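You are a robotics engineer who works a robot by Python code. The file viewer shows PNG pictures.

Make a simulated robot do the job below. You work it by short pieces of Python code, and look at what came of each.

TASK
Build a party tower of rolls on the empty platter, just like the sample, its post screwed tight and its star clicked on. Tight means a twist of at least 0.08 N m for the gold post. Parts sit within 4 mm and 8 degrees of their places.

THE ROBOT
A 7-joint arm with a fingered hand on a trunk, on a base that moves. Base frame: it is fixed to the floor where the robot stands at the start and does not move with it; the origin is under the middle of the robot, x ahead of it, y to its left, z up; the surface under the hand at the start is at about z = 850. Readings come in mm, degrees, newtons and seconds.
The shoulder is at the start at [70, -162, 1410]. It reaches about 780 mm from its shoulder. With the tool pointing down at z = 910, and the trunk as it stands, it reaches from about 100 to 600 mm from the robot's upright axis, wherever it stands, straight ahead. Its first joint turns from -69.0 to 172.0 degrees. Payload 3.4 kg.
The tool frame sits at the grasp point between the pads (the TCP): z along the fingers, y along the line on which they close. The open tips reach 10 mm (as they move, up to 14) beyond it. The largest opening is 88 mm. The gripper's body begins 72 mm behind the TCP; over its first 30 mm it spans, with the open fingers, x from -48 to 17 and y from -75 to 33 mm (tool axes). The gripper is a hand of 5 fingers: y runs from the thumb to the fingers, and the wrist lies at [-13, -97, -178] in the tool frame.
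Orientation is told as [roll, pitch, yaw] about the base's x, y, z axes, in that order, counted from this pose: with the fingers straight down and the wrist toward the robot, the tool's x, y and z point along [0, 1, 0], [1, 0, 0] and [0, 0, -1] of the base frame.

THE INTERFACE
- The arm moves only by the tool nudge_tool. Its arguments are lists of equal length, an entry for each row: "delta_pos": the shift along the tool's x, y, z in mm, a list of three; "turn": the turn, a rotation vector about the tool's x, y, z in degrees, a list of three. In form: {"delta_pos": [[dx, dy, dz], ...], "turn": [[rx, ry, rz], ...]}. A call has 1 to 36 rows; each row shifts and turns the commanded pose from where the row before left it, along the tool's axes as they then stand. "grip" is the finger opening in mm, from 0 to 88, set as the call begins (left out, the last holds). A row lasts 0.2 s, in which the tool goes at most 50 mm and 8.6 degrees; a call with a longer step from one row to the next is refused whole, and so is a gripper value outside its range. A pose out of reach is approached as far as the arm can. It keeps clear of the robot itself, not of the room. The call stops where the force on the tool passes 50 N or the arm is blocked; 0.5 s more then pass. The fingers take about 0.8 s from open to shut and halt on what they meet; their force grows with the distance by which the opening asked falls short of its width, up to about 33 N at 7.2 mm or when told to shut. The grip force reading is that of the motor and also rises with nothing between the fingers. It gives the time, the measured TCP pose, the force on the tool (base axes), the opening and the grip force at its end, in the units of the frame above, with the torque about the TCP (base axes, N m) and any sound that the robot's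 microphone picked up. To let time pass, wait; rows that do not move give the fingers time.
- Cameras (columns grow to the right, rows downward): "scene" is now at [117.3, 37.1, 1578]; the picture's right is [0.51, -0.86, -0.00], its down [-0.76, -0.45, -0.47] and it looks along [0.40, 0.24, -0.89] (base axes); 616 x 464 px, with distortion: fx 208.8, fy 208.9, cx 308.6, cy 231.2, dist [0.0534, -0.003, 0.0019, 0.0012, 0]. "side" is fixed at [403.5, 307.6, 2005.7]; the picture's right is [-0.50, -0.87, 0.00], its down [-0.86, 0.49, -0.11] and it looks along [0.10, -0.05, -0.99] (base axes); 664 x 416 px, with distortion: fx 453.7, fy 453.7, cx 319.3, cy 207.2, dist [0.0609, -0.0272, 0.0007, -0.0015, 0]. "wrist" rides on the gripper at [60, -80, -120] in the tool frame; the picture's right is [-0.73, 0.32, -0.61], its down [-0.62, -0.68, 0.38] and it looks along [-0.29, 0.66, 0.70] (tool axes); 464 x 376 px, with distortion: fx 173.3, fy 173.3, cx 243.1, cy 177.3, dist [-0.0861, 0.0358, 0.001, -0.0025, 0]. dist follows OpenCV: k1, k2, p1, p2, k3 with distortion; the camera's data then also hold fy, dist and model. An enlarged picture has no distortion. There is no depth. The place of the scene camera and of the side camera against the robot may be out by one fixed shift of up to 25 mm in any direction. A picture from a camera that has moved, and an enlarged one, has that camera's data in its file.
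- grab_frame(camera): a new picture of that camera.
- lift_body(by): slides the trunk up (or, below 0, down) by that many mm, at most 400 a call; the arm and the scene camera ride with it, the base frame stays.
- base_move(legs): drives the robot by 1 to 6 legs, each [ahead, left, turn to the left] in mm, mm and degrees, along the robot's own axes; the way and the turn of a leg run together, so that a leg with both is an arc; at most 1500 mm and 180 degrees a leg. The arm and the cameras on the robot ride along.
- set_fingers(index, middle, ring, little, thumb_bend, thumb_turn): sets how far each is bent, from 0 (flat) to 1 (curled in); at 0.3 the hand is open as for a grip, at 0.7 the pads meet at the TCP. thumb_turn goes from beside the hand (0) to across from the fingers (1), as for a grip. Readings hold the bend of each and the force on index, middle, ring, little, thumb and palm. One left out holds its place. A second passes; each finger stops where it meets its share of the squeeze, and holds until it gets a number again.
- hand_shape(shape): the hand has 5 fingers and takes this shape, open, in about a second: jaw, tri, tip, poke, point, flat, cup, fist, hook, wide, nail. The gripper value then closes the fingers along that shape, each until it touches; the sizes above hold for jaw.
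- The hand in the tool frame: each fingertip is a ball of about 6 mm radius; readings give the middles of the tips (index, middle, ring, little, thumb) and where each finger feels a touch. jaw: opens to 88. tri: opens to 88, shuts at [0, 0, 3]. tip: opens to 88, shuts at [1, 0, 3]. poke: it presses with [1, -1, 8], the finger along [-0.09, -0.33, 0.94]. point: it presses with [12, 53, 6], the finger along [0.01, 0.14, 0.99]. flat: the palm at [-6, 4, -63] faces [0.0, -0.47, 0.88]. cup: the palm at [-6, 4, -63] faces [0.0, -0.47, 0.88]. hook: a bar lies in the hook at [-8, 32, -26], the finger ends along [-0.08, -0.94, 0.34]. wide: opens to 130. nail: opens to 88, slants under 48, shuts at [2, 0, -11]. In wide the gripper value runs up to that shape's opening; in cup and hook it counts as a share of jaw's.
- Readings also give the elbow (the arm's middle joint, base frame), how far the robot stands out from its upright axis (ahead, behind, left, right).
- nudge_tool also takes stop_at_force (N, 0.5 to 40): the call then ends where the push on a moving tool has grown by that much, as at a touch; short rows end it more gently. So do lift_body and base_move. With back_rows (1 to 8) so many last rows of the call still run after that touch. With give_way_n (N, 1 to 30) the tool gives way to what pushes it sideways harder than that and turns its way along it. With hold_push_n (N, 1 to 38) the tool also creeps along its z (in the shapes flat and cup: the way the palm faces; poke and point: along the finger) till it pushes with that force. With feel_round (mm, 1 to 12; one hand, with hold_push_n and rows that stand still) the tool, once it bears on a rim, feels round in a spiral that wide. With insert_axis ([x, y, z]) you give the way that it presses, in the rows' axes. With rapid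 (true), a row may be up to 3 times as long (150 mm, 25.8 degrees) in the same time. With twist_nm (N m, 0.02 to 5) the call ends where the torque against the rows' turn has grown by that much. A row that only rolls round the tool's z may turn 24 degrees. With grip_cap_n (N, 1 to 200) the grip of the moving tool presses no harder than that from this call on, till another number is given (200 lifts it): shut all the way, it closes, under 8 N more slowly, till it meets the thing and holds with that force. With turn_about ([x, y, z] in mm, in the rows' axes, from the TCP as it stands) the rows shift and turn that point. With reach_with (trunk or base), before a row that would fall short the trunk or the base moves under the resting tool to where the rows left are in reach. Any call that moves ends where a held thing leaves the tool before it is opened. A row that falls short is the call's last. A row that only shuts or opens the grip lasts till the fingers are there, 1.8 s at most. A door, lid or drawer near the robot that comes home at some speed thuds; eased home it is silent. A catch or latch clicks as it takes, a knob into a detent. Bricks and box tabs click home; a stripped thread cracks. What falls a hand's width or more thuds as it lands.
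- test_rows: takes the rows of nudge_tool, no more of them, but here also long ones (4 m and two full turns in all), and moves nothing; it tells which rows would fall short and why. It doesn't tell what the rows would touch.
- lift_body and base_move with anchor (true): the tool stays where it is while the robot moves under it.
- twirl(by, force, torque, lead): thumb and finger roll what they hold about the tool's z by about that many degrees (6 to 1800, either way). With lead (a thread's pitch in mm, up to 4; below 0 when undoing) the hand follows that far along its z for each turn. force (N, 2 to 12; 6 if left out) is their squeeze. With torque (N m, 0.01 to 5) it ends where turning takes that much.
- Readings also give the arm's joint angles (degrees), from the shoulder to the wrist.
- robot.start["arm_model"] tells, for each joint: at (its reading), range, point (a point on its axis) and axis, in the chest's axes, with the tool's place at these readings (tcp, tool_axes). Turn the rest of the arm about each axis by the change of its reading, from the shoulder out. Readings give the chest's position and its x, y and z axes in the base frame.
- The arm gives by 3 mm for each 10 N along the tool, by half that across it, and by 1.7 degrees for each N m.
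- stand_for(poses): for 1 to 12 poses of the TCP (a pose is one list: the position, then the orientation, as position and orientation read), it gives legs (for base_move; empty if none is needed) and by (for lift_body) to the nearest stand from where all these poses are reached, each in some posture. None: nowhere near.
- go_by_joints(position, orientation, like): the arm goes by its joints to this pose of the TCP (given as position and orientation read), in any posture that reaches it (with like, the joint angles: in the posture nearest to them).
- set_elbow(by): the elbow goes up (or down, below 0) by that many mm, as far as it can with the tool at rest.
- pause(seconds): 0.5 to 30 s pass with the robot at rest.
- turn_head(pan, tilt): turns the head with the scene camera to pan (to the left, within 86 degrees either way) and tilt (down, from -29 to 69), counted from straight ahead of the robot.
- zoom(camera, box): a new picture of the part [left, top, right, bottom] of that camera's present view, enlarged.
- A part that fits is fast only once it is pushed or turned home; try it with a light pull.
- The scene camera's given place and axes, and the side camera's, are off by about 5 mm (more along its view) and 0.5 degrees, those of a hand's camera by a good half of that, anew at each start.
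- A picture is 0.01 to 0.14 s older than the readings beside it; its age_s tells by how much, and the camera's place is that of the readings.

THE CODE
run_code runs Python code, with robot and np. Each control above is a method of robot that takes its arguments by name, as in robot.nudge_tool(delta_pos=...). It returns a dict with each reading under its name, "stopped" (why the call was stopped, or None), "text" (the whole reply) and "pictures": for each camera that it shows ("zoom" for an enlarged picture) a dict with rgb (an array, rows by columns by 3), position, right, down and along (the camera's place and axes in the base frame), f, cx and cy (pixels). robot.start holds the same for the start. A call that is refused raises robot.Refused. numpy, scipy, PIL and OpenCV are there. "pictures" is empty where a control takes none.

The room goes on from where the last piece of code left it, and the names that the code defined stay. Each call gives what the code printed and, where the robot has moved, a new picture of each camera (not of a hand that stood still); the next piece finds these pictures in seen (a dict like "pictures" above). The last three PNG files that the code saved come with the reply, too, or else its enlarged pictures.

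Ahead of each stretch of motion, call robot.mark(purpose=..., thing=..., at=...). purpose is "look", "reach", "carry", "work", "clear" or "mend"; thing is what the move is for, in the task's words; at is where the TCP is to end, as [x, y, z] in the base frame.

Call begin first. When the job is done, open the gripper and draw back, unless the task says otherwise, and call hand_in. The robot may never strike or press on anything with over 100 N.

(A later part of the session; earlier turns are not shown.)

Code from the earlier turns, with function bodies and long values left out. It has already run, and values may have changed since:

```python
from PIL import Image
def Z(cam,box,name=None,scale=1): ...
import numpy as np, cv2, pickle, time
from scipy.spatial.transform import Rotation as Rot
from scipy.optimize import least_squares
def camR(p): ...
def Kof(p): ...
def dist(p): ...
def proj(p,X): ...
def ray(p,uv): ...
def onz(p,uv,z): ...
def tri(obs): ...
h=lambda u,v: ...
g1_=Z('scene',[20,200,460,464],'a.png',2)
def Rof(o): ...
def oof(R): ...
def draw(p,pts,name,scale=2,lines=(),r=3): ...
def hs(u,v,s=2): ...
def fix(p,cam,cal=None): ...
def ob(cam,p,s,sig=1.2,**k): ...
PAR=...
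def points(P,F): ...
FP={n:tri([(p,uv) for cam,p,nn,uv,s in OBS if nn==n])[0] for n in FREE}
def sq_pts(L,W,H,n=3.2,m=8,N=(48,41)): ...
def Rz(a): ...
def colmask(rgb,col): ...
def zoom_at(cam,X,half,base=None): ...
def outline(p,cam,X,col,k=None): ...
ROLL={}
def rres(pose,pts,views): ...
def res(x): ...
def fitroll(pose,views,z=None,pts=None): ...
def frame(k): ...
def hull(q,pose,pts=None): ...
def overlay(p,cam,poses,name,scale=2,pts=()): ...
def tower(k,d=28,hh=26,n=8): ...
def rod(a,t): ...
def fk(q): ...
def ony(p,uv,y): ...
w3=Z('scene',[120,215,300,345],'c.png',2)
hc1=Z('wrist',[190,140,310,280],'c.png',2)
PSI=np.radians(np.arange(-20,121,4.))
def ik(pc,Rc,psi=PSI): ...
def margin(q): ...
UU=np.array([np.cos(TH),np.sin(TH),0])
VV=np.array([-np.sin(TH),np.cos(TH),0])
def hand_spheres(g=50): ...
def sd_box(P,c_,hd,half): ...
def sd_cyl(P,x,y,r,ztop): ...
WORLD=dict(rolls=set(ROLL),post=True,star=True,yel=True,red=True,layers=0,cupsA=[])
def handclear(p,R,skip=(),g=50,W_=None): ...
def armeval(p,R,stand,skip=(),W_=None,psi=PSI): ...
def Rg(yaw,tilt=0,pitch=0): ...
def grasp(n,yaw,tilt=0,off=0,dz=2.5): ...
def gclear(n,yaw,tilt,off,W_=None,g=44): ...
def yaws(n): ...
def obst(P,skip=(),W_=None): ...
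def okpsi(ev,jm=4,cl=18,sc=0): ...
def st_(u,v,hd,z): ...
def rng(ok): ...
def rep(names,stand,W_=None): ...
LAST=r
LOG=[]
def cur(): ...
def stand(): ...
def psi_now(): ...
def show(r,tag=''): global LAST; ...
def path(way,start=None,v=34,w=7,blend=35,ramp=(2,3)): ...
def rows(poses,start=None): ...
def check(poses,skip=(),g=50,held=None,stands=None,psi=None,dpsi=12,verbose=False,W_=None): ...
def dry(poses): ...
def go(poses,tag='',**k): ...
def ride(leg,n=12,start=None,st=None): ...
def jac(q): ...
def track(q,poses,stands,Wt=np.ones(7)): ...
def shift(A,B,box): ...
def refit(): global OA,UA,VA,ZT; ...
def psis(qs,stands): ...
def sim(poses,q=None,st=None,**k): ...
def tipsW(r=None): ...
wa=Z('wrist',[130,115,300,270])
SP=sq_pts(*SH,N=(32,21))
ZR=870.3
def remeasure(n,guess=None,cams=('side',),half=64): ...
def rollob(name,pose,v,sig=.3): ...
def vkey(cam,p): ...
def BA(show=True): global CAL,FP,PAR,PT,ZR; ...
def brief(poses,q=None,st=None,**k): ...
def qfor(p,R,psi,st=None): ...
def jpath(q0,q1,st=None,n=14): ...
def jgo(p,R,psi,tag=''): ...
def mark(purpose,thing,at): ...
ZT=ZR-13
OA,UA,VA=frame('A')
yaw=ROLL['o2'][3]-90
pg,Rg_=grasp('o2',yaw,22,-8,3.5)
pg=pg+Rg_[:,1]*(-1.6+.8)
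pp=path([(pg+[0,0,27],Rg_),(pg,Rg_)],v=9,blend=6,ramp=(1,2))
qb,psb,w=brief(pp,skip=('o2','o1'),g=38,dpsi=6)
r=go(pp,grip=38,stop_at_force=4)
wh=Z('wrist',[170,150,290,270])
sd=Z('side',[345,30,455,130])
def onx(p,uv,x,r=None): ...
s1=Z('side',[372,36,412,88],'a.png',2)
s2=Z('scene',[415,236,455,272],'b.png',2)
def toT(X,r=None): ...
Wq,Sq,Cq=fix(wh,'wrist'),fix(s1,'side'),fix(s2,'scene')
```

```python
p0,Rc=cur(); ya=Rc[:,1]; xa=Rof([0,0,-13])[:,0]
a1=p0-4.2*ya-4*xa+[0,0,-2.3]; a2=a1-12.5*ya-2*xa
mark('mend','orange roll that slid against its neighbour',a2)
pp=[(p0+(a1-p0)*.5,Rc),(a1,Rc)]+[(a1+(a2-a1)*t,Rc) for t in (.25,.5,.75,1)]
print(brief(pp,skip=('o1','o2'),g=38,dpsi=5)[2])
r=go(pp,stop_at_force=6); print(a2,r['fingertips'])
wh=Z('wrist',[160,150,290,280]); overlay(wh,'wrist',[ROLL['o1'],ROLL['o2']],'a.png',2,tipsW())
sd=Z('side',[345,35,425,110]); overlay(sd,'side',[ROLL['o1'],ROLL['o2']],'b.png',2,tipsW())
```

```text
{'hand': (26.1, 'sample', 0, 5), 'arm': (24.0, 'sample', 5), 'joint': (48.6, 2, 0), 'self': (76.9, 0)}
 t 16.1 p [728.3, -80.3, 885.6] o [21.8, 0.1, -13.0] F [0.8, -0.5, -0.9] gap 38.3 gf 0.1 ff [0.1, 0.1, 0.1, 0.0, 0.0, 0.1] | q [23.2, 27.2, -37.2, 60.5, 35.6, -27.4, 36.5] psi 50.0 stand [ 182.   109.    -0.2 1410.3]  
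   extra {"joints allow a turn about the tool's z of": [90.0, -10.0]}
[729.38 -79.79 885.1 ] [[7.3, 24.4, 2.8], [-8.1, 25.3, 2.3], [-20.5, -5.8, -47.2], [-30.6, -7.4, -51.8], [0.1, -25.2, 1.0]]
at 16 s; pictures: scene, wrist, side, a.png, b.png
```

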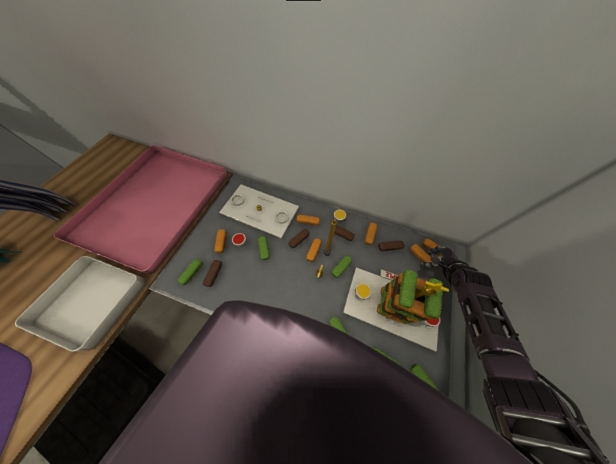

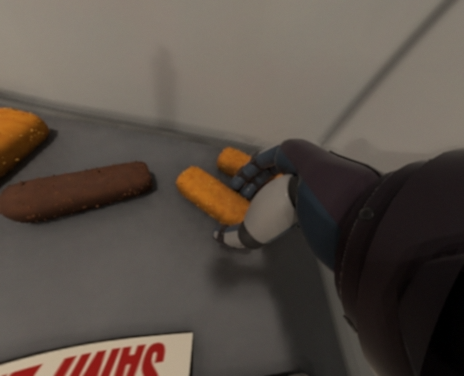

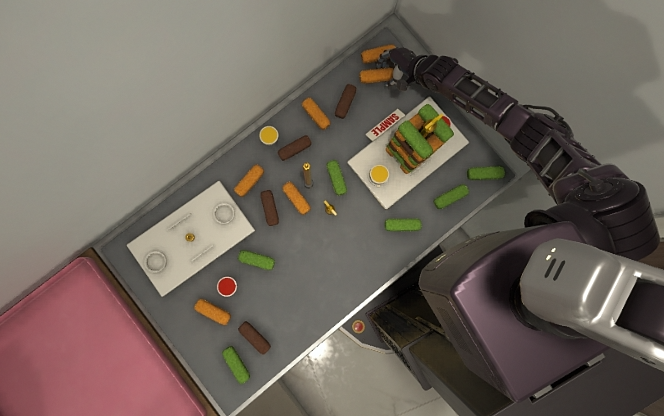

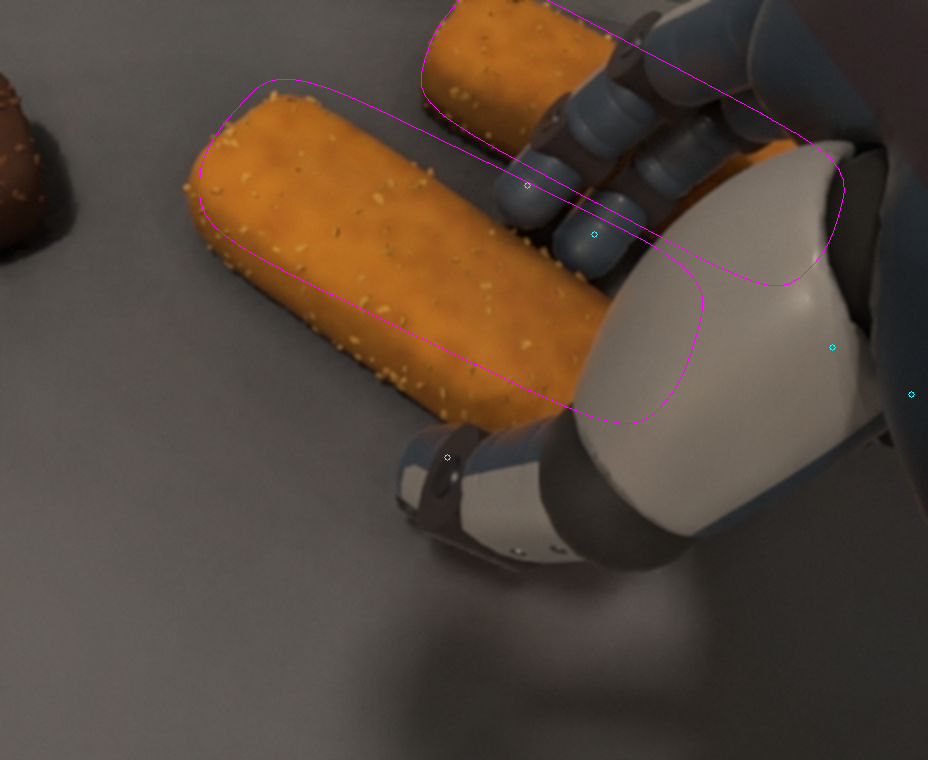

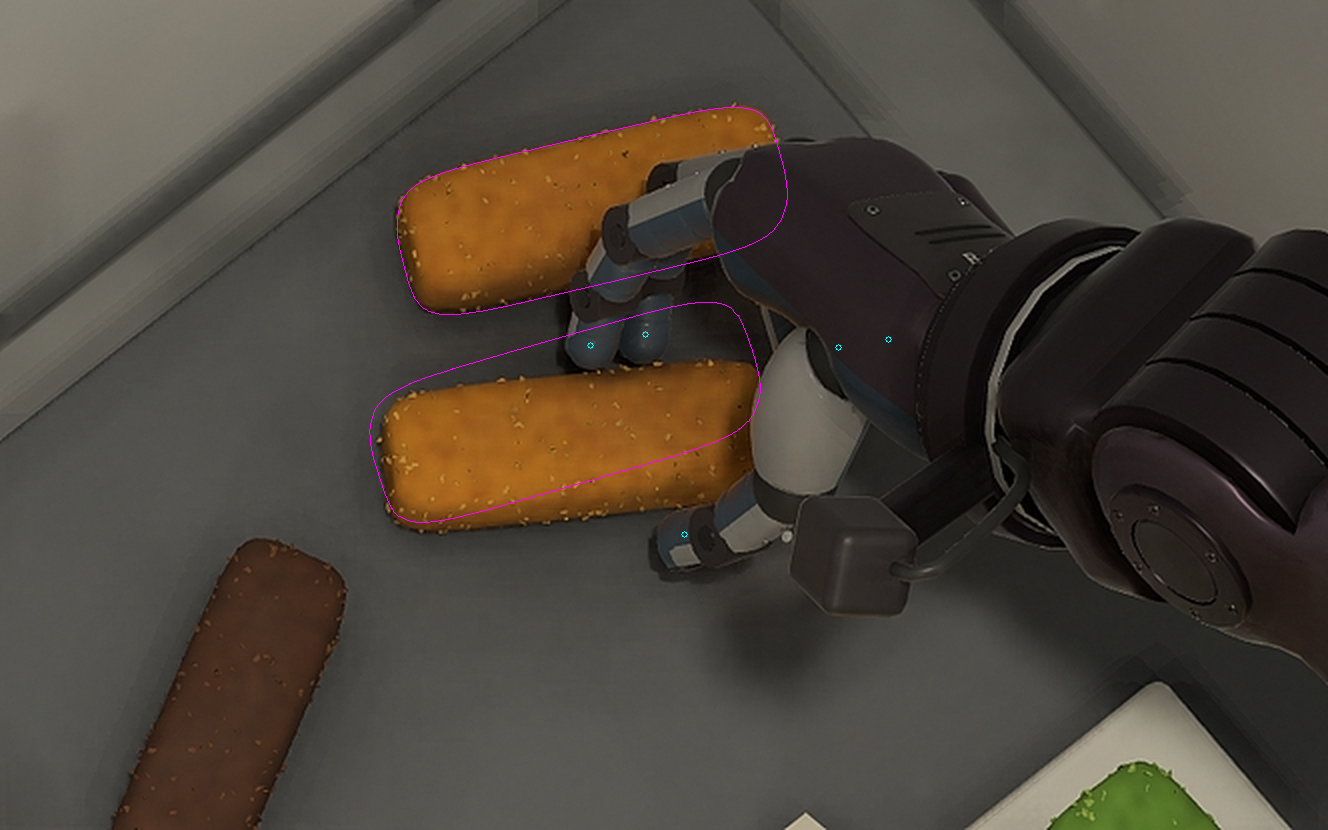

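```python
DIR2=np.array([[np.cos(t),np.sin(t)] for t in np.linspace(0,2*np.pi,360,endpoint=False)])
def sdres(Wpts,v,step=3):
    cam,p,c_,ppm=v; uv=proj(fix(p,cam),Wpts); hl=cv2.convexHull(uv.astype(np.float32),returnPoints=False)[:,0]
    Hh,Ww=p['rgb'].shape[:2]; c_=c_[::step]; c_=c_[(c_[:,0]>2)&(c_[:,1]>2)&(c_[:,0]<Ww-3)&(c_[:,1]<Hh-3)]
    return ((c_@DIR2.T-(uv[hl]@DIR2.T).max(0)).max(1)+.5)/ppm
def robust(fun,x0,scales=(3,1.2,.5)):
    x=np.array(x0,float)
    for fs in scales: s=least_squares(fun,x,loss='cauchy',f_scale=fs,diff_step=None,x_scale=1.,jac=lambda x:np.array([(fun(x+d_)-fun(x-d_))/.1 for d_ in np.eye(len(x))*.05]).T,max_nfev=25); x=s.x
    return x,round(float(np.mean(np.abs(s.fun)<.6)),2)
def fit2(pose,views,z=None,scales=(3,1.2,.5)):
    if z is None: return robust(lambda x:np.concatenate([sdres(SP@Rz(x[3]).T+x[:3],v) for v in views]),pose,scales)
    x,e_=robust(lambda x:np.concatenate([sdres(SP@Rz(x[2]).T+[x[0],x[1],z],v) for v in views]),np.array(pose)[[0,1,3]],scales); return np.array([x[0],x[1],z,x[2]]),e_
def view(p,cam,X,col): c_,ppm=outline(p,cam,np.array(X)[:3],col); return (cam,p,c_,ppm)
g_=np.r_[onz(fix(sd,'side'),h(573,446),ZR),66]
vS=view(sd,'side',g_,'o'); vW=view(wh,'wrist',g_,'o'); x,e_=fit2(g_,[vS],ZR); print(x,e_,fit2(x,[vW],ZR),fit2(x,[vS,vW])); ROLL['o2']=x
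print('roll in tool',toT(x[:3]))
def hand_spheres(g=50):
    t=g/2+6; k=np.clip((86-g)/49,0,1.5)
    S=[(-13,-97,-178,46),(-13,-64,-134,40),(-15,-42,-108,32),(-2,-15,-86,20),(-28,-15,-86,20),(-15,-10,-88,24),(-2,-46,-92,22),
       (5,14,-68,14),(-12,18,-72,15),(-32,14,-70,15),(-24,12,-42,12),(-35,6,-46,11),(-24,-6,-42,8),
       (66,-88,-131,21),(40,-80,-132,12),(22,-75,-134,14)]
    S+=[(9,t*.25+21,-48,8.5),(7.5,t*.3+29,-29,8.5),(5.5,t+6.5*k,-8,7.5),(5.5,t,4.5,6.2)]
    S+=[(-10,t*.25+25,-52,8.5),(-9,t*.3+35,-30,8.5),(-8.5,t+4.5+8*k,-6,7.5),(-8.5,t,4.5,6.2)]
    S+=[(0,-t*.25-32,-64,15),(0,-t*.45-27,-42,11),(0,-t-8*k,-14,8.5),(0,-t,3.5,6.8)]
    return np.array(S,float)
for yw in (-13,-17,-23):
    pg=x[:3]+Rof([0,0,x[3]-90])[:,0]*-24+[0,0,5]; Rg_=Rg(yw,22)
    pp=path([(pg,Rg_)],v=6,ramp=(1,1)); print(yw,pg,brief(pp,skip=('o2',),g=38,dpsi=5)[2])
```

```text
[739.21 -68.19 869.7   66.77] 0.83 (array([737.96, -68.17, 869.7 ,  67.08]), 0.76) (array([741.73, -66.98, 864.67,  66.99]), 0.66)
roll in tool [ 7.33  7.94 20.05]
-13 [729.75 -90.25 874.7 ] {'hand': (-2.9, 'o1', 22, 3), 'arm': (25.6, 'sample', 0), 'joint': (49.8, 2, 1), 'self': (79.2, 1)}
-17 [729.75 -90.25 874.7 ] {'hand': (-2.3, 'o1', 22, 3), 'arm': (24.2, 'sample', 1), 'joint': (47.9, 2, 3), 'self': (76.5, 3)}
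-23 [729.75 -90.25 874.7 ] {'hand': (-0.9, 'o1', 22, 3), 'arm': (11.1, 'sample', 3), 'joint': (45.3, 2, 3), 'self': (72.8, 3)}
at 16 s; pictures: none, as the robot has not moved
```

```python
x=ROLL['o2']; A_=Rof([0,0,x[3]-90]); pg=x[:3]-24*A_[:,0]-2.5*A_[:,1]+[0,0,5]; Rg_=Rg(-16,22)
mark('reach','orange roll',pg)
p0,Rc=cur(); pp=path([(np.r_[pg[:2],p0[2]-3],Rg_),(pg,Rg_)],v=5,blend=4,ramp=(0,1))
r=go(pp,stop_at_force=6); print(pg)
if not r['stopped']:
    r=show(robot.nudge_tool(delta_pos=[[0,0,0]],turn=[[0,0,0]],grip=0,grip_cap_n=9)); print(r['fingertips'])
wh=Z('wrist',[160,140,290,280]); overlay(wh,'wrist',[ROLL['o1'],ROLL['o2']],'a.png',2,tipsW())
sd=Z('side',[345,35,425,110]); overlay(sd,'side',[ROLL['o1'],ROLL['o2']],'b.png',2,tipsW())
```

```text
t 17.3 p [727.6, -90.4, 874.9] o [22.5, -0.1, -15.8] F [0.1, -0.6, -0.1] gap 38.1 gf 0.0 ff [0.1, 0.0, 0.0, 0.1, 0.0, 0.0] | q [22.7, 25.9, -35.7, 57.0, 34.1, -24.8, 37.8] psi 48.0 stand [ 182.1  109.2   -0.2 1410.3]  
   extra {"joints allow a turn about the tool's z of": [80.0, -10.0]}
[727.45 -89.26 874.7 ]
 t 18.2 p [727.4, -90.6, 874.7] o [22.4, -0.1, -15.9] F [-0.2, 0.0, -0.5] gap 28.2 gf 8.8 ff [2.6, 2.9, 0.0, 0.0, 5.4, 0.0] | q [22.7, 25.9, -35.7, 57.0, 34.0, -24.9, 37.9] psi 48.0 stand [ 182.   109.    -0.2 1410.3]  
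   extra {'mean force': [0.4, -0.18, 0.12], 'touch': [[8.8, 16.8, 3.2], [-5.7, 15.4, 3.0], None, None, [0.1, -16.2, 1.9]], "joints allow a turn about the tool's z of": [80.0, -10.0]}
[[6.8, 21.3, 2.9], [-7.4, 18.5, 3.5], [-20.4, -5.1, -47.3], [-29.0, -6.8, -53.3], [0.7, -20.4, 2.0]]
at 18 s; pictures: scene, wrist, side, a.png, b.png
```

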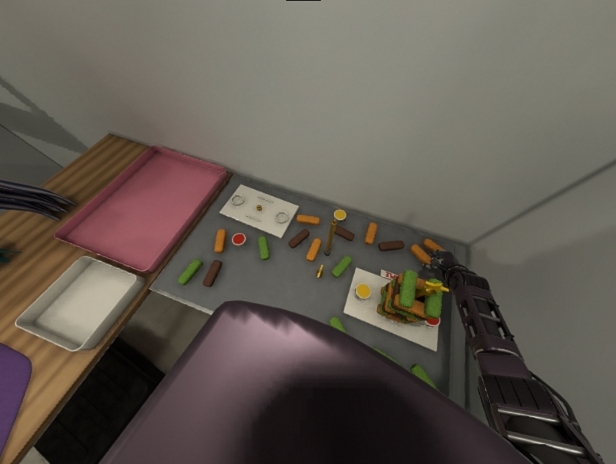

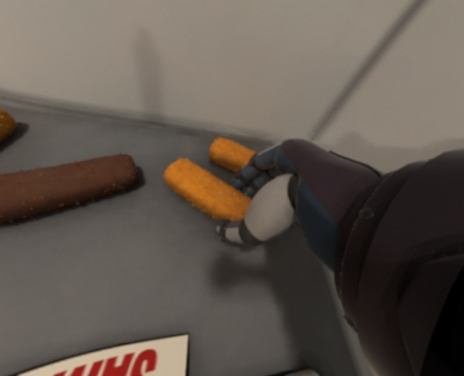

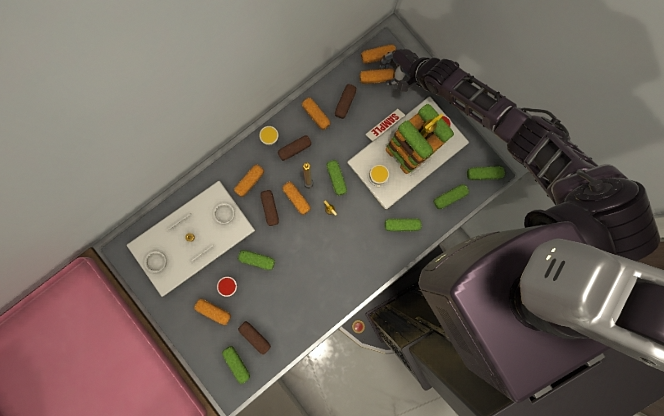

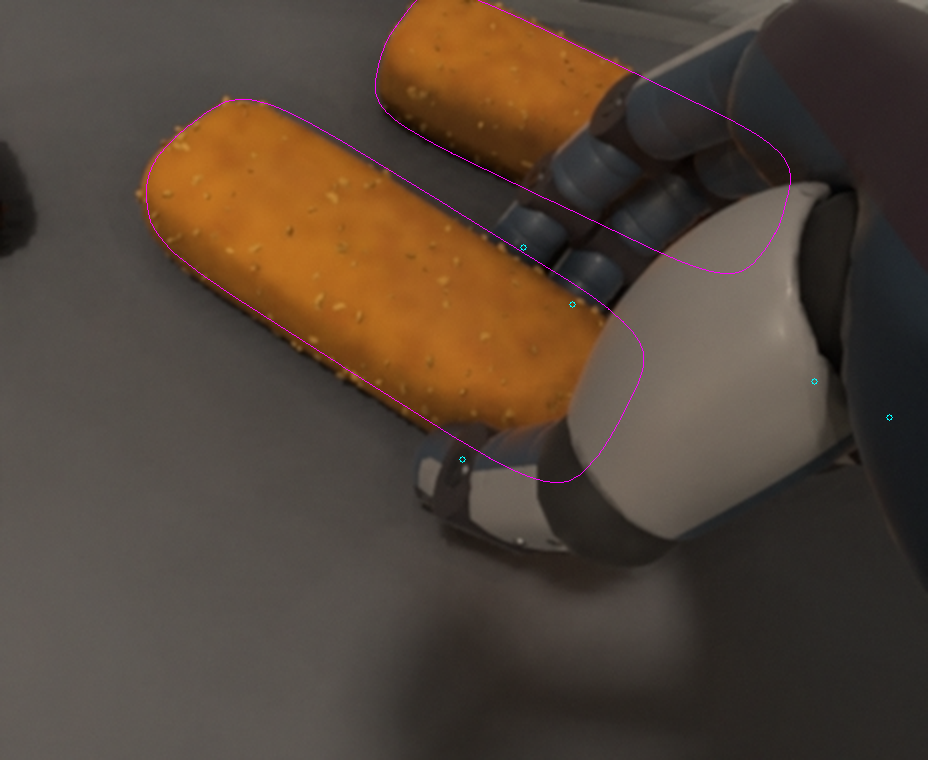

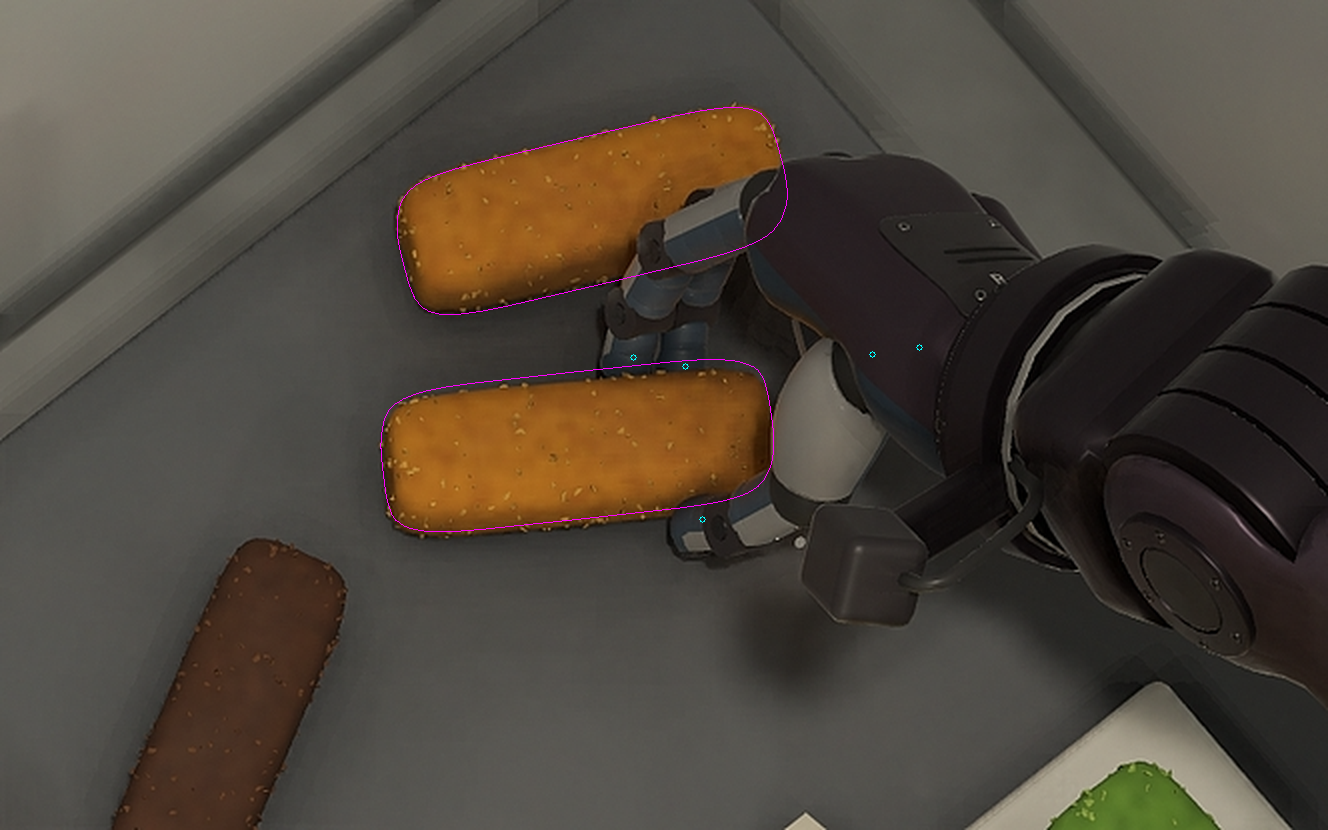

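```python
vS=view(sd,'side',ROLL['o2'],'o'); vW=view(wh,'wrist',ROLL['o2'],'o'); x,e_=fit2(ROLL['o2'],[vS],ZR); xw,ew=fit2(x,[vW],ZR); print(x,e_,xw,ew)
ROLL['o2']=x; WORLD['rolls'].discard('o2')
p0,Rc=cur(); HELD=(Rc.T@(x[:3]-p0),Rc.T@Rz(x[3])); print(HELD)
G1=fix(g1_,'scene'); print('legs uv',onz(G1,[h(593,418),h(958,570)],0)@np.c_[UU,VV],'table',onz(G1,[h(390,270),h(1170,570),h(1203,175),h(590,8)],ZT-3)@np.c_[UU,VV])
W3=fix(w3,'scene'); print('leg foot',onz(W3,[h(815,495),h(832,470)],0)@np.c_[UU,VV],'kerb',onz(W3,[h(850,350),h(700,610)],0)@np.c_[UU,VV])
def yw(n,ref): 
    y=(ROLL[n][3]-90-ref+90)%180+ref-90; return y
G=dict(o1=(yw('o1',0),18,0),o3=(yw('o3',90),-15,0),o4=(yw('o4',0),-10,0),o5=(yw('o5',90),-27,3),o6=(yw('o6',90),0,0),g1=(yw('g1',90),-30,-12),g2=(yw('g2',0),0,0),g3=(yw('g3',0),0,0),g4=(yw('g4',0),0,0),g5=(yw('g5',90),0,0),g6=(yw('g6',90),0,0),b1=(yw('b1',0),8,0),b2=(yw('b2',0),-38,8),b3=(yw('b3',90),-25,0),b4=(yw('b4',90),0,0))
Wn=dict(WORLD,rolls=set(),yel=False,red=False)
for n in G: print(n,np.round(G[n]),gclear(n,*G[n],Wn,48))
TASK={n:grasp(n,*G[n]) for n in G}
TASK['L1']=(OA-29*UA-24*VA+[0,0,18],Rg(15,22)); TASK['L1b']=(OA+29*UA+[0,0,18],Rg(6.3)); TASK['L2']=(OA+29*VA+[0,0,42],Rg(96.3)); TASK['L5']=(OA-29*UA+[0,0,118],Rg(6.3)); TASK['L7']=(OA-29*UA+[0,0,170],Rg(6.3,-15)); TASK['L8']=(OA+29*VA+[0,0,215],Rg(96.3))
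TASK['cupL']=(OA+102*VA+[0,0,25],Rg(70)); TASK['yel']=(FP['yel']-[0,0,10],Rg(70)); TASK['red']=(FP['red']-[0,0,10],Rg(70))
TASK['post']=(np.array([PAR['px'],PAR['py'],1075]),Rg(60)); TASK['postA']=(OA+[0,0,215],Rg(60))
res_=[]
for u in (170,200,230,260):
  for v in (290,320,350):
    for hd in (5,15,25,35):
      for z in (1370,1410,1450):
        ok={n:int(okpsi(armeval(*TASK[n],st_(u,v,hd,z),W_=Wn))[(PSI>0.3)&(PSI<1.6)].sum()) for n in TASK if n not in('o1','b1')}
        res_.append((sum(v_>=4 for v_ in ok.values()),sum(ok.values()),u,v,hd,z,[n for n in ok if ok[n]<4]))
for r_ in sorted(res_,key=lambda r:(-r[0],-r[1]))[:14]: print(r_)
```

```text
[737.44 -67.57 869.7   65.74] 0.84 [737.89 -67.37 869.7   65.91] 0.78
(array([21.12,  3.34, 14.12]), array([[ 0.91,  0.14,  0.38],
       [ 0.15, -0.99,  0.  ],
       [ 0.38,  0.05, -0.92]]))
legs uv [[ 309.56  638.8 ]
 [ 301.94 -321.09]] table [[ 281.57  652.36]
 [ 282.3  -349.35]
 [ 834.59 -344.8 ]
 [ 820.15  658.96]]
leg foot [[292.29 620.09]
 [322.35 616.42]] kerb [[448.1  663.94]
 [146.35 671.46]]
o1 [-16.  18.   0.] (np.float64(16.0), 'own', 0)
o3 [ 99. -15.   0.] (np.float64(30.3), 'own', 0)
o4 [ 21. -10.   0.] (np.float64(29.0), 'own', 0)
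o5 [ 97. -27.   3.] (7.6, 'post', 27)
o6 [123.   0.   0.] (np.float64(25.5), 'own', 0)
g1 [ 78. -30. -12.] (12.5, 'post', 21)
g2 [-29.   0.   0.] (np.float64(25.5), 'own', 0)
g3 [-1.  0.  0.] (np.float64(25.5), 'own', 0)
g4 [-27.   0.   0.] (np.float64(25.5), 'own', 0)
g5 [134.   0.   0.] (np.float64(25.5), 'own', 0)
g6 [93.  0.  0.] (np.float64(25.5), 'own', 0)
b1 [37.  8.  0.] (np.float64(21.8), 'own', 0)
b2 [  0. -38.   8.] (25.4, 'post', 1)
b3 [ 74. -25.   0.] (np.float64(31.7), 'own', 0)
b4 [106.   0.   0.] (np.float64(25.5), 'own', 0)
(22, 322, 230, 290, 25, 1410, ['L5', 'L7'])
(21, 337, 230, 320, 25, 1450, ['o3', 'L5', 'L7'])
(21, 337, 260, 350, 15, 1450, ['o3', 'L5', 'L7'])
(21, 331, 200, 320, 25, 1410, ['o3', 'L5', 'L7'])
(21, 329, 230, 350, 15, 1410, ['o3', 'L5', 'L7'])
(21, 325, 170, 290, 35, 1410, ['o3', 'L5', 'L7'])
(21, 324, 170, 320, 25, 1370, ['o3', 'L5', 'L7'])
(21, 323, 260, 320, 25, 1410, ['g2', 'L5', 'L7'])
(21, 322, 200, 350, 15, 1370, ['o3', 'L5', 'L7'])
(21, 321, 260, 350, 15, 1410, ['o3', 'L5', 'L7'])
(21, 320, 230, 350, 25, 1410, ['o3', 'L5', 'L7'])
(21, 318, 230, 320, 15, 1370, ['b2', 'L5', 'L7'])
(21, 317, 170, 290, 25, 1370, ['o3', 'L5', 'L7'])
(21, 316, 200, 320, 15, 1370, ['o3', 'L5', 'L7'])
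at 18 s; pictures: none, as the robot has not moved
```

```python
for L,zz in (('L3',68),('L5',118),('L7',170)):
    for t_ in (0,20):
        TASK['%s_%d'%(L,t_)]=(OA-29*UA+[0,0,zz],Rg(6.3,t_))
for s_ in [(215,300,25,1410),(230,300,25,1450),(200,300,28,1410)]:
    print(s_); rep([n for n in TASK if n not in('o1','b1','L5','L7')],st_(*s_))
```

```text
-98.  86.  84. -39. -12.] 82 wallB
   cupL ok 20..119 | joints -8..119 clear -20..119 self 20..119 | best 80 [ 50.  -4. -90.  36.  57. -24.   6.] 122 wallB
   yel ok 12..108 | joints -20..112 clear 8..119 self -20..119 | best 64 [ 29.  39. -42.  44. 100. -44. -78.] 49 wallB
   red ok -20..119 | joints -20..119 clear -20..119 self -20..119 | best 68 [ 28.  23. -85.  92.   6. -45.  45.] 77 post
   post ok 44..100 | joints 40..100 clear -20..119 self -20..119 | best 56 [-26.  50.  16. 128.  63. -64. -16.] 92 sstar
   postA ok 48..119 | joints 44..119 clear -20..119 self -8..119 | best 108 [  84.   27. -112.  103.   42.  -45.   66.] 143 wallB
   L3_0 ok -8..119 | joints -12..119 clear -20..119 self -8..119 | best 120 [  70.    2. -129.   81.   35.  -70.  131.] 173 post
   L3_20 ok -16..119 | joints -20..119 clear -20..119 self -20..119 | best 12 [  6.   0. -31.  89. -16. -58.  61.] 161 post
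   L5_0 ok -8..119 | joints -8..119 clear -20..119 self -8..119 | best 120 [  77.    5. -127.   91.   39.  -74.  131.] 164 wallB
   L5_20 ok -16..119 | joints -16..119 clear -20..119 self -16..119 | best 120 [  76.   14. -129.  100.   18.  -65.  150.] 157 wallB
   L7_0 ok - | joints - clear -20..119 self -4..119 | best 120 [  84.    7. -124.   99.   44.  -78.  130.] 154 wallB
   L7_20 ok -12..119 | joints -16..119 clear -20..119 self -12..119 | best 120 [  83.   16. -127.  108.   23.  -68.  149.] 148 wallB
(230, 300, 25, 1450)
   o3 far
   o4 ok -20..119 | joints -20..119 clear -20..119 self -20..119 | best 8 [  2.   4.  -7.  74. -17. -42.  19.] 52 post
   o5 ok -20..119 | joints -20..119 clear -20..119 self -20..119 | best 8 [ -17.    4.   20.   85.   58.  -58. -125.] 41 post
   o6 ok -12..119 | joints -16..119 clear -20..119 self -12..119 | best 72 [ 35.   3. -90.  56.  77. -33. -57.] 112 post
   g1 ok -20..100 | joints -20..119 clear -20..119 self -20..119 | best -8 [ -12.   -4.   53.   82.   56.  -66. -138.] 27 sample
   g2 ok 64..119 | joints 28..119 clear -20..119 self 64..119 | best 120 [-49.  40. -29.  99. -44. -57. 133.] 145 table
   g3 ok -12..119 | joints -12..119 clear -20..119 self -20..119 | best 72 [-49.  11.  43.  70. 106. -29. -83.] 148 table
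   g4 ok -20..119 | joints -20..119 clear -20..119 self -20..119 | best 8 [-20.  13.  96.  50.  59. -50. -74.] 106 wallR
   g5 ok 24..119 | joints 20..119 clear -20..119 self -20..119 | best 116 [  53.   23. -123.   72.  129.  -21.  -97.] 48 post
   g6 ok -12..100 | joints -20..112 clear -20..119 self -12..100 | best 48 [ 16.   0. -92.  73.  -1. -38.  29.] 145 table
   b2 ok -20..40 | joints -20..119 clear -20..44 self -20..119 | best -12 [  7.  -5.  13.  61. -64. -48.  34.] 36 post
   b3 ok -20..119 | joints -20..119 clear -20..119 self -20..119 | best 12 [-16.   8.  -4.  88.  28. -31. -68.] 47 post
   b4 ok 0..116 | joints -20..116 clear -20..119 self 0..119 | best 56 [ 18.  14. -89.  84.  18. -35.   2.] 121 post
   L1 ok -20..119 | joints -20..119 clear -20..119 self -20..119 | best 56 [ 21.  18. -67.  72. -12. -38.  96.] 79 post
   L1b ok 0..119 | joints -16..119 clear -20..119 self 0..119 | best 92 [  47.   -1. -104.   43.   17.  -54.  107.] 141 post
   L2 ok -20..119 | joints -20..119 clear -20..119 self -20..119 | best 84 [ 48.   8. -90.  42. 101. -28. -58.] 82 wallB
   L8 ok 32..119 | joints 32..119 clear -20..119 self -8..119 | best 92 [ 68.  24. -95.  86.  77. -38. -11.] 82 wallB
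   cupL far
   yel ok -12..104 | joints -20..104 clear -20..119 self -20..119 | best 80 [ 34.  35. -61.  29. 127. -39. -96.] 49 wallB
   red ok -20..119 | joints -20..119 clear -20..119 self -20..119 | best 72 [ 28.  20. -92.  83.  -1. -39.  54.] 85 post
   post ok 36..112 | joints 36..112 clear -20..119 self -20..119 | best 56 [-29.  46.  13. 125.  59. -60. -21.] 107 sstar
   postA ok 32..119 | joints 28..119 clear -20..119 self -12..119 | best 104 [  76.   27. -110.  102.   34.  -46.   67.] 141 wallB
   L3_0 ok -12..119 | joints -12..119 clear -20..119 self -12..119 | best 8 [ 10.  -8. -34.  74. -33. -67.  61.] 188 post
   L3_20 ok -20..119 | joints -20..119 clear -20..119 self -20..119 | best 24 [  9.   6. -42.  82. -18. -53.  76.] 140 post
   L5_0 ok -8..119 | joints -12..119 clear -20..119 self -8..119 | best -4 [  6. -14. -26.  86. -37. -71.  48.] 217 wallB
   L5_20 ok -16..119 | joints -20..119 clear -20..119 self -20..119 | best 8 [  3.  -2. -29.  94. -18. -60.  59.] 170 post
   L7_0 ok - | joints 119..119 clear -20..119 self -8..119 | best 120 [  79.    5. -127.   96.   40.  -77.  133.] 148 wallB
   L7_20 ok -16..119 | joints -16..119 clear -20..119 self -16..119 | best -4 [  0. -10. -22. 104. -19. -67.  45.] 198 post
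(200, 300, 28, 1410)
   o3 far
   o4 ok -20..119 | joints -20..119 clear -20..119 self -20..119 | best 8 [  3.   6.  -3.  81. -12. -49.  14.] 53 post
   o5 ok -12..119 | joints -16..119 clear -20..119 self -20..119 | best 16 [ -18.   10.   18.   93.   58.  -58. -113.] 41 post
   o6 ok -16..119 | joints -16..119 clear -20..119 self -16..119 | best 76 [ 41.  11. -89.  67.  76. -36. -48.] 87 post
   g1 ok -16..88 | joints -16..119 clear -20..119 self -20..119 | best 0 [ -15.   -1.   49.   90.   57.  -66. -125.] 27 sample
   g2 ok 64..119 | joints 28..119 clear -20..119 self 64..119 | best 120 [-54.  46. -25. 110. -38. -62. 131.] 145 table
   g3 ok 0..92 | joints -4..96 clear -20..119 self -20..119 | best 68 [-52.   7.  48.  82.  90. -32. -64.] 148 table
   g4 ok -20..100 | joints -20..112 clear -20..119 self -20..119 | best 12 [-23.   9.  94.  65.  54. -54. -59.] 106 wallR
   g5 ok 36..119 | joints 32..119 clear -20..119 self -20..119 | best 116 [  59.   30. -122.   80.  125.  -23.  -91.] 42 post
   g6 ok -12..119 | joints -20..119 clear -20..119 self -12..119 | best 52 [ 21.   6. -89.  85.   5. -46.  28.] 143 post
   b2 ok -20..40 | joints -20..119 clear -20..44 self -20..119 | best -12 [  8.  -4.  17.  70. -57. -52.  23.] 36 post
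   b3 ok -20..119 | joints -20..119 clear -20..119 self -20..119 | best 8 [-15.   5.   4.  96.  27. -42. -69.] 47 post
   b4 ok 0..119 | joints -20..119 clear -20..119 self 0..119 | best 64 [ 25.  20. -90.  95.  20. -40.   8.] 97 post
   L1 ok -20..119 | joints -20..119 clear -20..119 self -20..119 | best 40 [ 14.  17. -46.  80.  -3. -43.  73.] 102 post
   L1b ok -8..119 | joints -16..119 clear -20..119 self -8..119 | best 112 [  60.    4. -120.   55.   32.  -55.  115.] 141 post
   L2 ok -20..119 | joints -20..119 clear -20..119 self -20..119 | best 88 [ 54.  15. -92.  50. 100. -30. -50.] 82 wallB
   L8 ok 40..119 | joints 40..119 clear -20..119 self -12..119 | best 96 [ 76.  29. -98.  85.  87. -38. -14.] 82 wallB
   cupL ok 4..119 | joints -20..119 clear -20..119 self 4..119 | best 84 [ 51.  -1. -92.  35.  64. -22.   3.] 122 wallB
   yel ok 16..108 | joints -20..108 clear 8..119 self -20..119 | best 76 [ 34.  42. -54.  38. 116. -41. -85.] 49 wallB
   red ok -20..119 | joints -20..119 clear -20..119 self -20..119 | best 72 [ 31.  25. -86.  92.   6. -43.  48.] 76 post
   post ok 44..96 | joints 40..96 clear -20..119 self -20..119 | best 60 [-30.  53.  19. 126.  65. -60. -16.] 97 sstar
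   postA ok 44..119 | joints 44..119 clear -20..119 self -12..119 | best 104 [  81.   32. -108.  102.   43.  -46.   61.] 143 wallB
   L3_0 ok -12..119 | joints -12..119 clear -20..119 self -12..119 | best 120 [  71.    6. -128.   81.   35.  -68.  130.] 176 post
   L3_20 ok -20..119 | joints -20..119 clear -20..119 self -20..119 | best 12 [  7.   1. -27.  89. -15. -57.  60.] 163 post
   L5_0 ok -8..119 | joints -12..119 clear -20..119 self -8..119 | best 120 [  78.    9. -127.   91.   39.  -73.  130.] 170 wallB
   L5_20 ok -16..119 | joints -16..119 clear -20..119 self -20..119 | best 120 [  76.   18. -129.   99.   17.  -63.  150.] 162 post
   L7_0 ok 119..119 | joints 119..119 clear -20..119 self -4..119 | best 120 [  85.   11. -124.   99.   43.  -77.  129.] 160 wallB
   L7_20 ok -16..119 | joints -16..119 clear -20..119 self -16..119 | best 120 [  83.   20. -127.  108.   23.  -67.  148.] 155 wallB
at 18 s; pictures: none, as the robot has not moved
```

```python
def heldS(H=None):
    t,Rr=H or HELD; return np.array([np.r_[t+Rr[:,0]*s_,16.5] for s_ in(-30,-15,0,15,30)])
def toolfor(X,hd,H=None,Rw=None):
    t,Rr=H or HELD; R=(Rz(hd) if Rw is None else Rw)@Rr.T; return np.array(X)-R@t,R
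def legto(x,y,hd):
    x0,y0,h0,_=stand(); d_=Rz(h0).T@np.array([x-x0,y-y0,0]); return [round(float(d_[0]),1),round(float(d_[1]),1),round(float(hd-h0),1)]
SA=st_(215,300,25,1410); leg=legto(*SA[:3]); print(SA,leg)
p0,Rc=cur()
p1=path([(p0+[-2,-2,45],Rc),([715,-105,1040],Rg(-16,18)),([665,-100,1130],Rg(-14,15,8))]); q1=sim(p1[1:],held=heldS(),g=30); dry(p1)
ps_,ss=ride(leg,16,start=p1[-1]); check(ps_,stands=ss,psi=psis([q1],[0])[0],held=heldS(),g=30); print(ps_[-1][0],oof(ps_[-1][1]))
tp_,tR=toolfor(OA-29*UA+[0,0,13],PAR['Ah']+90); print(tp_,oof(tR))
p2=path([(tp_+[10,-20,190],tR),(tp_+[0,0,30],tR)],start=ps_[-1]); q2=sim(p2,q1,ss[-1],held=heldS(),g=30)
```

```text
(np.float64(162.53712257230148), np.float64(331.37091572121517), 25, 1410) [-20.3, 222.3, 25.2]
psi [48. 48. 48. 48. 50. 50. 52. 54. 56. 58.] q end [ 30.  52. -32. 115.  45. -79.  60.]
10 rows {'hand': (22.3, 'o1', 22, 0), 'held': (27.6, 'o1', 0), 'arm': (-71.5, 'wallR', 9), 'joint': (1.8, 6, 9), 'self': (83.8, 0)}
every row is in reach
16 rows {'hand': (36.9, 'wallB', 21, 15), 'held': (69.6, 'wallB', 15), 'arm': (-71.5, 'wallR', 0), 'joint': (1.8, 6, 0), 'self': (116.0, 0)}
[ 688.59  347.92 1130.  ] [15.   8.  11.2]
[579.2  527.58 886.2 ] [22.4  -0.1  14.67]
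psi [58. 58. 56. 54. 52. 50. 46. 44. 42. 42. 42. 40. 40.] q end [ 14.  18. -49.  89.  -3. -49.  74.]
13 rows {'hand': (41.0, 'wallB', 21, 0), 'held': (38.0, 'table', 12), 'arm': (66.9, 'sstar', 0), 'joint': (1.3, 6, 3), 'self': (62.4, 12)}
at 18 s; pictures: scene, wrist, side
```

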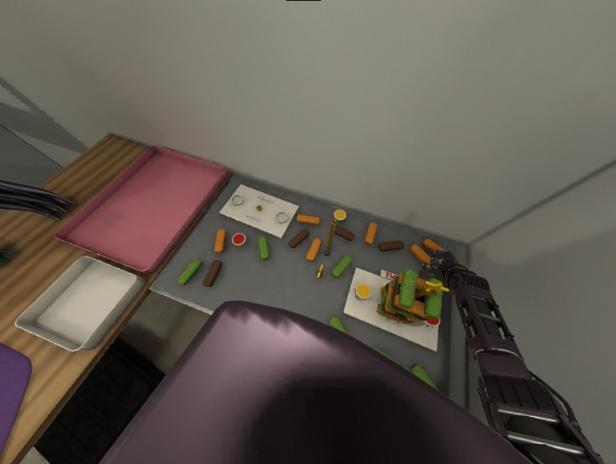

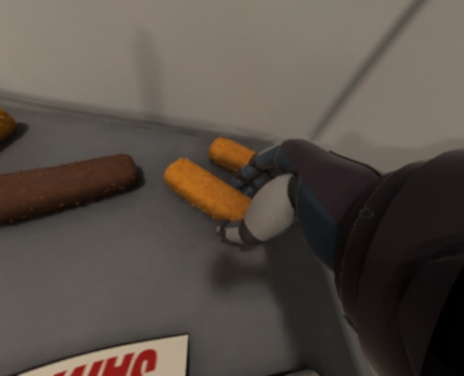

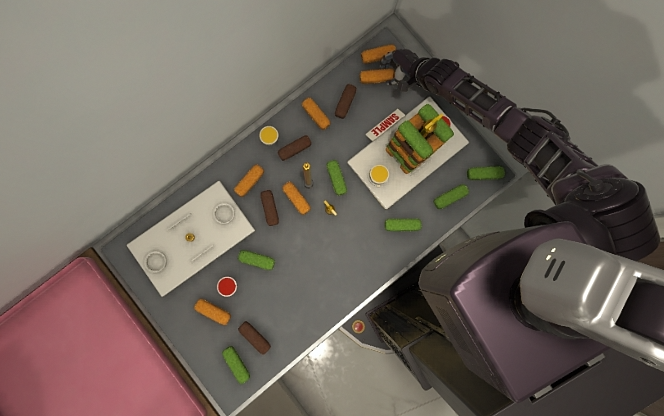

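```python
for via in ([([722,-80,1000],Rg(-15,18)),([705,-5,1075],Rg(-10,14,6)),([680,85,1115],Rg(-5,15,10))],
            [([722,-75,990],Rg(-15,20)),([712,-20,1055],Rg(-10,18,6)),([685,85,1115],Rg(-5,15,12))]):
    p1=path([(p0+[-2,-1,45],Rc)]+via); q1=sim(p1[1:],held=heldS(),g=30,dpsi=5)
    ps_,ss=ride(leg,16,start=p1[-1]); check(ps_,stands=ss,psi=psis([q1],[0])[0],held=heldS(),g=30); print(ps_[-1][0],oof(ps_[-1][1]))
    p2=path([(tp_+[0,0,30],tR)],start=ps_[-1]); q2=sim(p2,q1,ss[-1],held=heldS(),g=30)
```

```text
psi [48. 48. 46. 46. 46. 46. 46. 50. 54. 58. 60. 62.] q end [ 49.  29. -58. 108.  37. -84.  72.]
12 rows {'hand': (22.4, 'o1', 22, 0), 'held': (27.8, 'b1', 0), 'arm': (12.3, 'wallR', 4), 'joint': (-3.1, 6, 10), 'self': (81.9, 11)}
16 rows {'hand': (58.7, 'post', 27, 5), 'held': (67.4, 'post', 5), 'arm': (13.7, 'sstar', 6), 'joint': (-2.8, 6, 0), 'self': (81.9, 0)}
[ 623.39  521.7  1115.  ] [15.  10.  20.2]
psi [60. 54. 46. 40. 38. 36. 36. 34. 34.] q end [ 11.  15. -42.  89.  -3. -49.  67.]
9 rows {'hand': (71.3, 'g5', 26, 8), 'held': (38.0, 'table', 8), 'arm': (62.1, 'post', 1), 'joint': (-2.3, 6, 0), 'self': (58.2, 8)}
psi [48. 48. 46. 46. 46. 46. 44. 48. 54. 58. 60. 62.] q end [ 51.  29. -59. 105.  40. -84.  71.]
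12 rows {'hand': (21.8, 'o1', 22, 0), 'held': (27.3, 'table', 0), 'arm': (13.4, 'wallR', 4), 'joint': (-2.8, 6, 10), 'self': (80.9, 11)}
16 rows {'hand': (60.6, 'wallB', 21, 11), 'held': (72.1, 'post', 5), 'arm': (16.9, 'sstar', 6), 'joint': (-2.8, 6, 0), 'self': (80.9, 0)}
[ 627.91  523.83 1115.  ] [15.  12.  20.2]
psi [60. 56. 48. 40. 38. 38. 36. 36. 34.] q end [ 11.  15. -44.  89.  -3. -49.  68.]
9 rows {'hand': (67.2, 'wallB', 21, 0), 'held': (38.0, 'table', 8), 'arm': (61.3, 'post', 1), 'joint': (-2.4, 6, 0), 'self': (58.2, 8)}
at 18 s; pictures: none, as the robot has not moved
```

```python
for via in ([([724,-72,985],Rg(-15,20)),([718,-20,1045],Rg(-8,18,3)),([700,70,1070],Rg(2,18,6))],
            [([724,-72,985],Rg(-15,20)),([718,-20,1045],Rg(-8,18,3)),([705,55,1065],Rg(2,15,4))]):
    p1=path([(p0+[-2,-1,45],Rc)]+via); q1=sim(p1[1:],held=heldS(),g=30,dpsi=4)
    ps_,ss=ride(leg,16,start=p1[-1]); check(ps_,stands=ss,psi=psis([q1],[0])[0],held=heldS(),g=30,dpsi=3); print(ps_[-1][0],oof(ps_[-1][1]))
    p2=path([(tp_+[0,0,30],tR)],start=ps_[-1]); q2=sim(p2,q1,ss[-1],held=heldS(),g=30)
```

```text
psi [48. 46. 46. 46. 46. 46. 44. 44. 44. 44.] q end [ 33.  24. -41. 100.  31. -75.  48.]
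10 rows {'hand': (24.1, 'o1', 22, 0), 'held': (28.2, 'b1', 0), 'arm': (18.8, 'wallR', 4), 'joint': (5.8, 6, 9), 'self': (74.3, 9)}
16 rows {'hand': (44.0, 'wallB', 21, 11), 'held': (82.9, 'wallB', 11), 'arm': (4.5, 'sstar', 5), 'joint': (5.8, 6, 0), 'self': (74.3, 0)}
[ 647.87  516.64 1070.  ] [18.   6.  27.2]
psi [44. 42. 40. 38. 36. 34. 32. 32.] q end [ 10.  14. -41.  89.  -3. -49.  65.]
8 rows {'hand': (51.3, 'wallB', 21, 0), 'held': (38.0, 'table', 7), 'arm': (57.7, 'post', 3), 'joint': (7.2, 6, 0), 'self': (56.8, 7)}
psi [48. 46. 46. 46. 46. 46. 46. 46. 46. 46.] q end [ 33.  25. -41. 100.  29. -74.  47.]
10 rows {'hand': (22.3, 'o1', 22, 0), 'held': (27.5, 'b1', 0), 'arm': (18.6, 'wallR', 4), 'joint': (7.2, 6, 9), 'self': (77.1, 9)}
16 rows {'hand': (37.4, 'wallB', 21, 12), 'held': (75.1, 'wallB', 12), 'arm': (5.3, 'sstar', 7), 'joint': (7.2, 6, 0), 'self': (77.1, 0)}
[ 658.78  505.2  1065.  ] [15.   4.  27.2]
psi [44. 44. 42. 40. 38. 34. 32. 32.] q end [ 10.  14. -41.  89.  -3. -49.  65.]
8 rows {'hand': (44.0, 'wallB', 21, 0), 'held': (38.0, 'table', 7), 'arm': (55.5, 'post', 3), 'joint': (7.8, 6, 0), 'self': (56.8, 7)}
at 18 s; pictures: none, as the robot has not moved
```

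```python
SA=st_(232,320,25,1448)
mark('carry','orange roll, first layer',tp_)
r=show(robot.lift_body(by=38)); leg=legto(*SA[:3]); print(leg, r.get('touch'))
p0,Rc=cur()
p1=path([([724,-76,1010],Rg(-15,20)),([716,-20,1080],Rg(-8,18,3)),([695,65,1112],Rg(2,18,6))]); q1=sim(p1,held=heldS(),g=30,dpsi=4); dry(p1)
ps_,ss=ride(leg,16,start=p1[-1]); check(ps_,stands=ss,psi=psis([q1],[0])[0],held=heldS(),g=30,dpsi=3); print(ps_[-1][0],oof(ps_[-1][1]))
def fithand(H,views,r=None,scales=(2,1,.5),prior=(3,3,2,3,6,6)):
    r=r or LAST; p=np.array(r['position']); R=Rof(r['orientation']); t0,Rr=H
    def pose(x): return t0+Rr@x[:3],Rr@Rot.from_rotvec(x[3:],degrees=True).as_matrix()
    def fun(x):
        t,Q=pose(x); W_=(SP@Q.T+t)@R.T+p
        return np.concatenate([sdres(W_,v) for v in views]+[np.repeat(x/np.array(prior)*.12,6)])
    x,e_=robust(fun,np.zeros(6),scales); return pose(x),x,e_
def ovhand(p,cam,H,name,extra=(),scale=2):
    q=fix(p,cam); pp,R=cur(); W_=(SP@H[1].T+H[0])@R.T+pp
    A=np.array(Image.fromarray(p['rgb']).resize((p['rgb'].shape[1]*scale,p['rgb'].shape[0]*scale),Image.LANCZOS))
    for pts,col in [(W_,(255,0,255))]+[(SP@Rz(x[3]).T+x[:3],(0,255,255)) for x in extra]:
        hh=cv2.convexHull(((proj(q,pts)+.5)*scale-.5).astype(np.float32)); cv2.polylines(A,[(hh*16).astype(np.int32)],True,col,1,cv2.LINE_AA,4)
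    Image.fromarray(A).save(name)
wh=Z('wrist',[150,140,290,280]); X=p0+Rc@HELD[0]; H2,x,e_=fithand(HELD,[view(wh,'wrist',X,'o')]); print(x,e_); ovhand(wh,'wrist',H2,'a.png')
```

```text
t 19.3 p [728.1, -89.6, 911.5] o [22.4, 0.0, -15.8] F [0.8, 0.0, -0.3] gap 27.1 gf 8.7 ff [3.7, 4.3, 0.1, 0.0, 8.0, 0.0] | q [22.7, 25.8, -35.5, 57.0, 34.0, -25.0, 37.7] psi 46.0 stand [ 183.1  107.6   -0.2 1448.7]  
   extra {'touch': [[7.1, 17.5, 4.3], [-7.2, 14.5, 3.0], None, None, [-1.0, -15.9, 1.8]]}
[-8.1, 246.3, 25.2] [[7.1, 17.5, 4.3], [-7.2, 14.5, 3.0], None, None, [-1.0, -15.9, 1.8]]
psi [48. 46. 46. 46. 46. 46. 44. 44. 44. 44. 46.] q end [ 33.  25. -41. 102.  32. -76.  49.]
11 rows {'hand': (32.5, 'sample', 0, 0), 'held': (35.5, 'b1', 0), 'arm': (18.4, 'wallR', 5), 'joint': (5.5, 6, 9), 'self': (76.9, 9)}
every row is in reach
16 rows {'hand': (34.8, 'wallB', 21, 14), 'held': (73.8, 'wallB', 14), 'arm': (32.4, 'sstar', 7), 'joint': (5.6, 6, 0), 'self': (77.4, 0)}
[ 657.28  533.34 1112.  ] [18.   6.  27.2]
[  7.77   2.9    5.41 -13.29  28.58  -7.94] 0.53
at 19 s; pictures: scene, wrist, side, a.png
```

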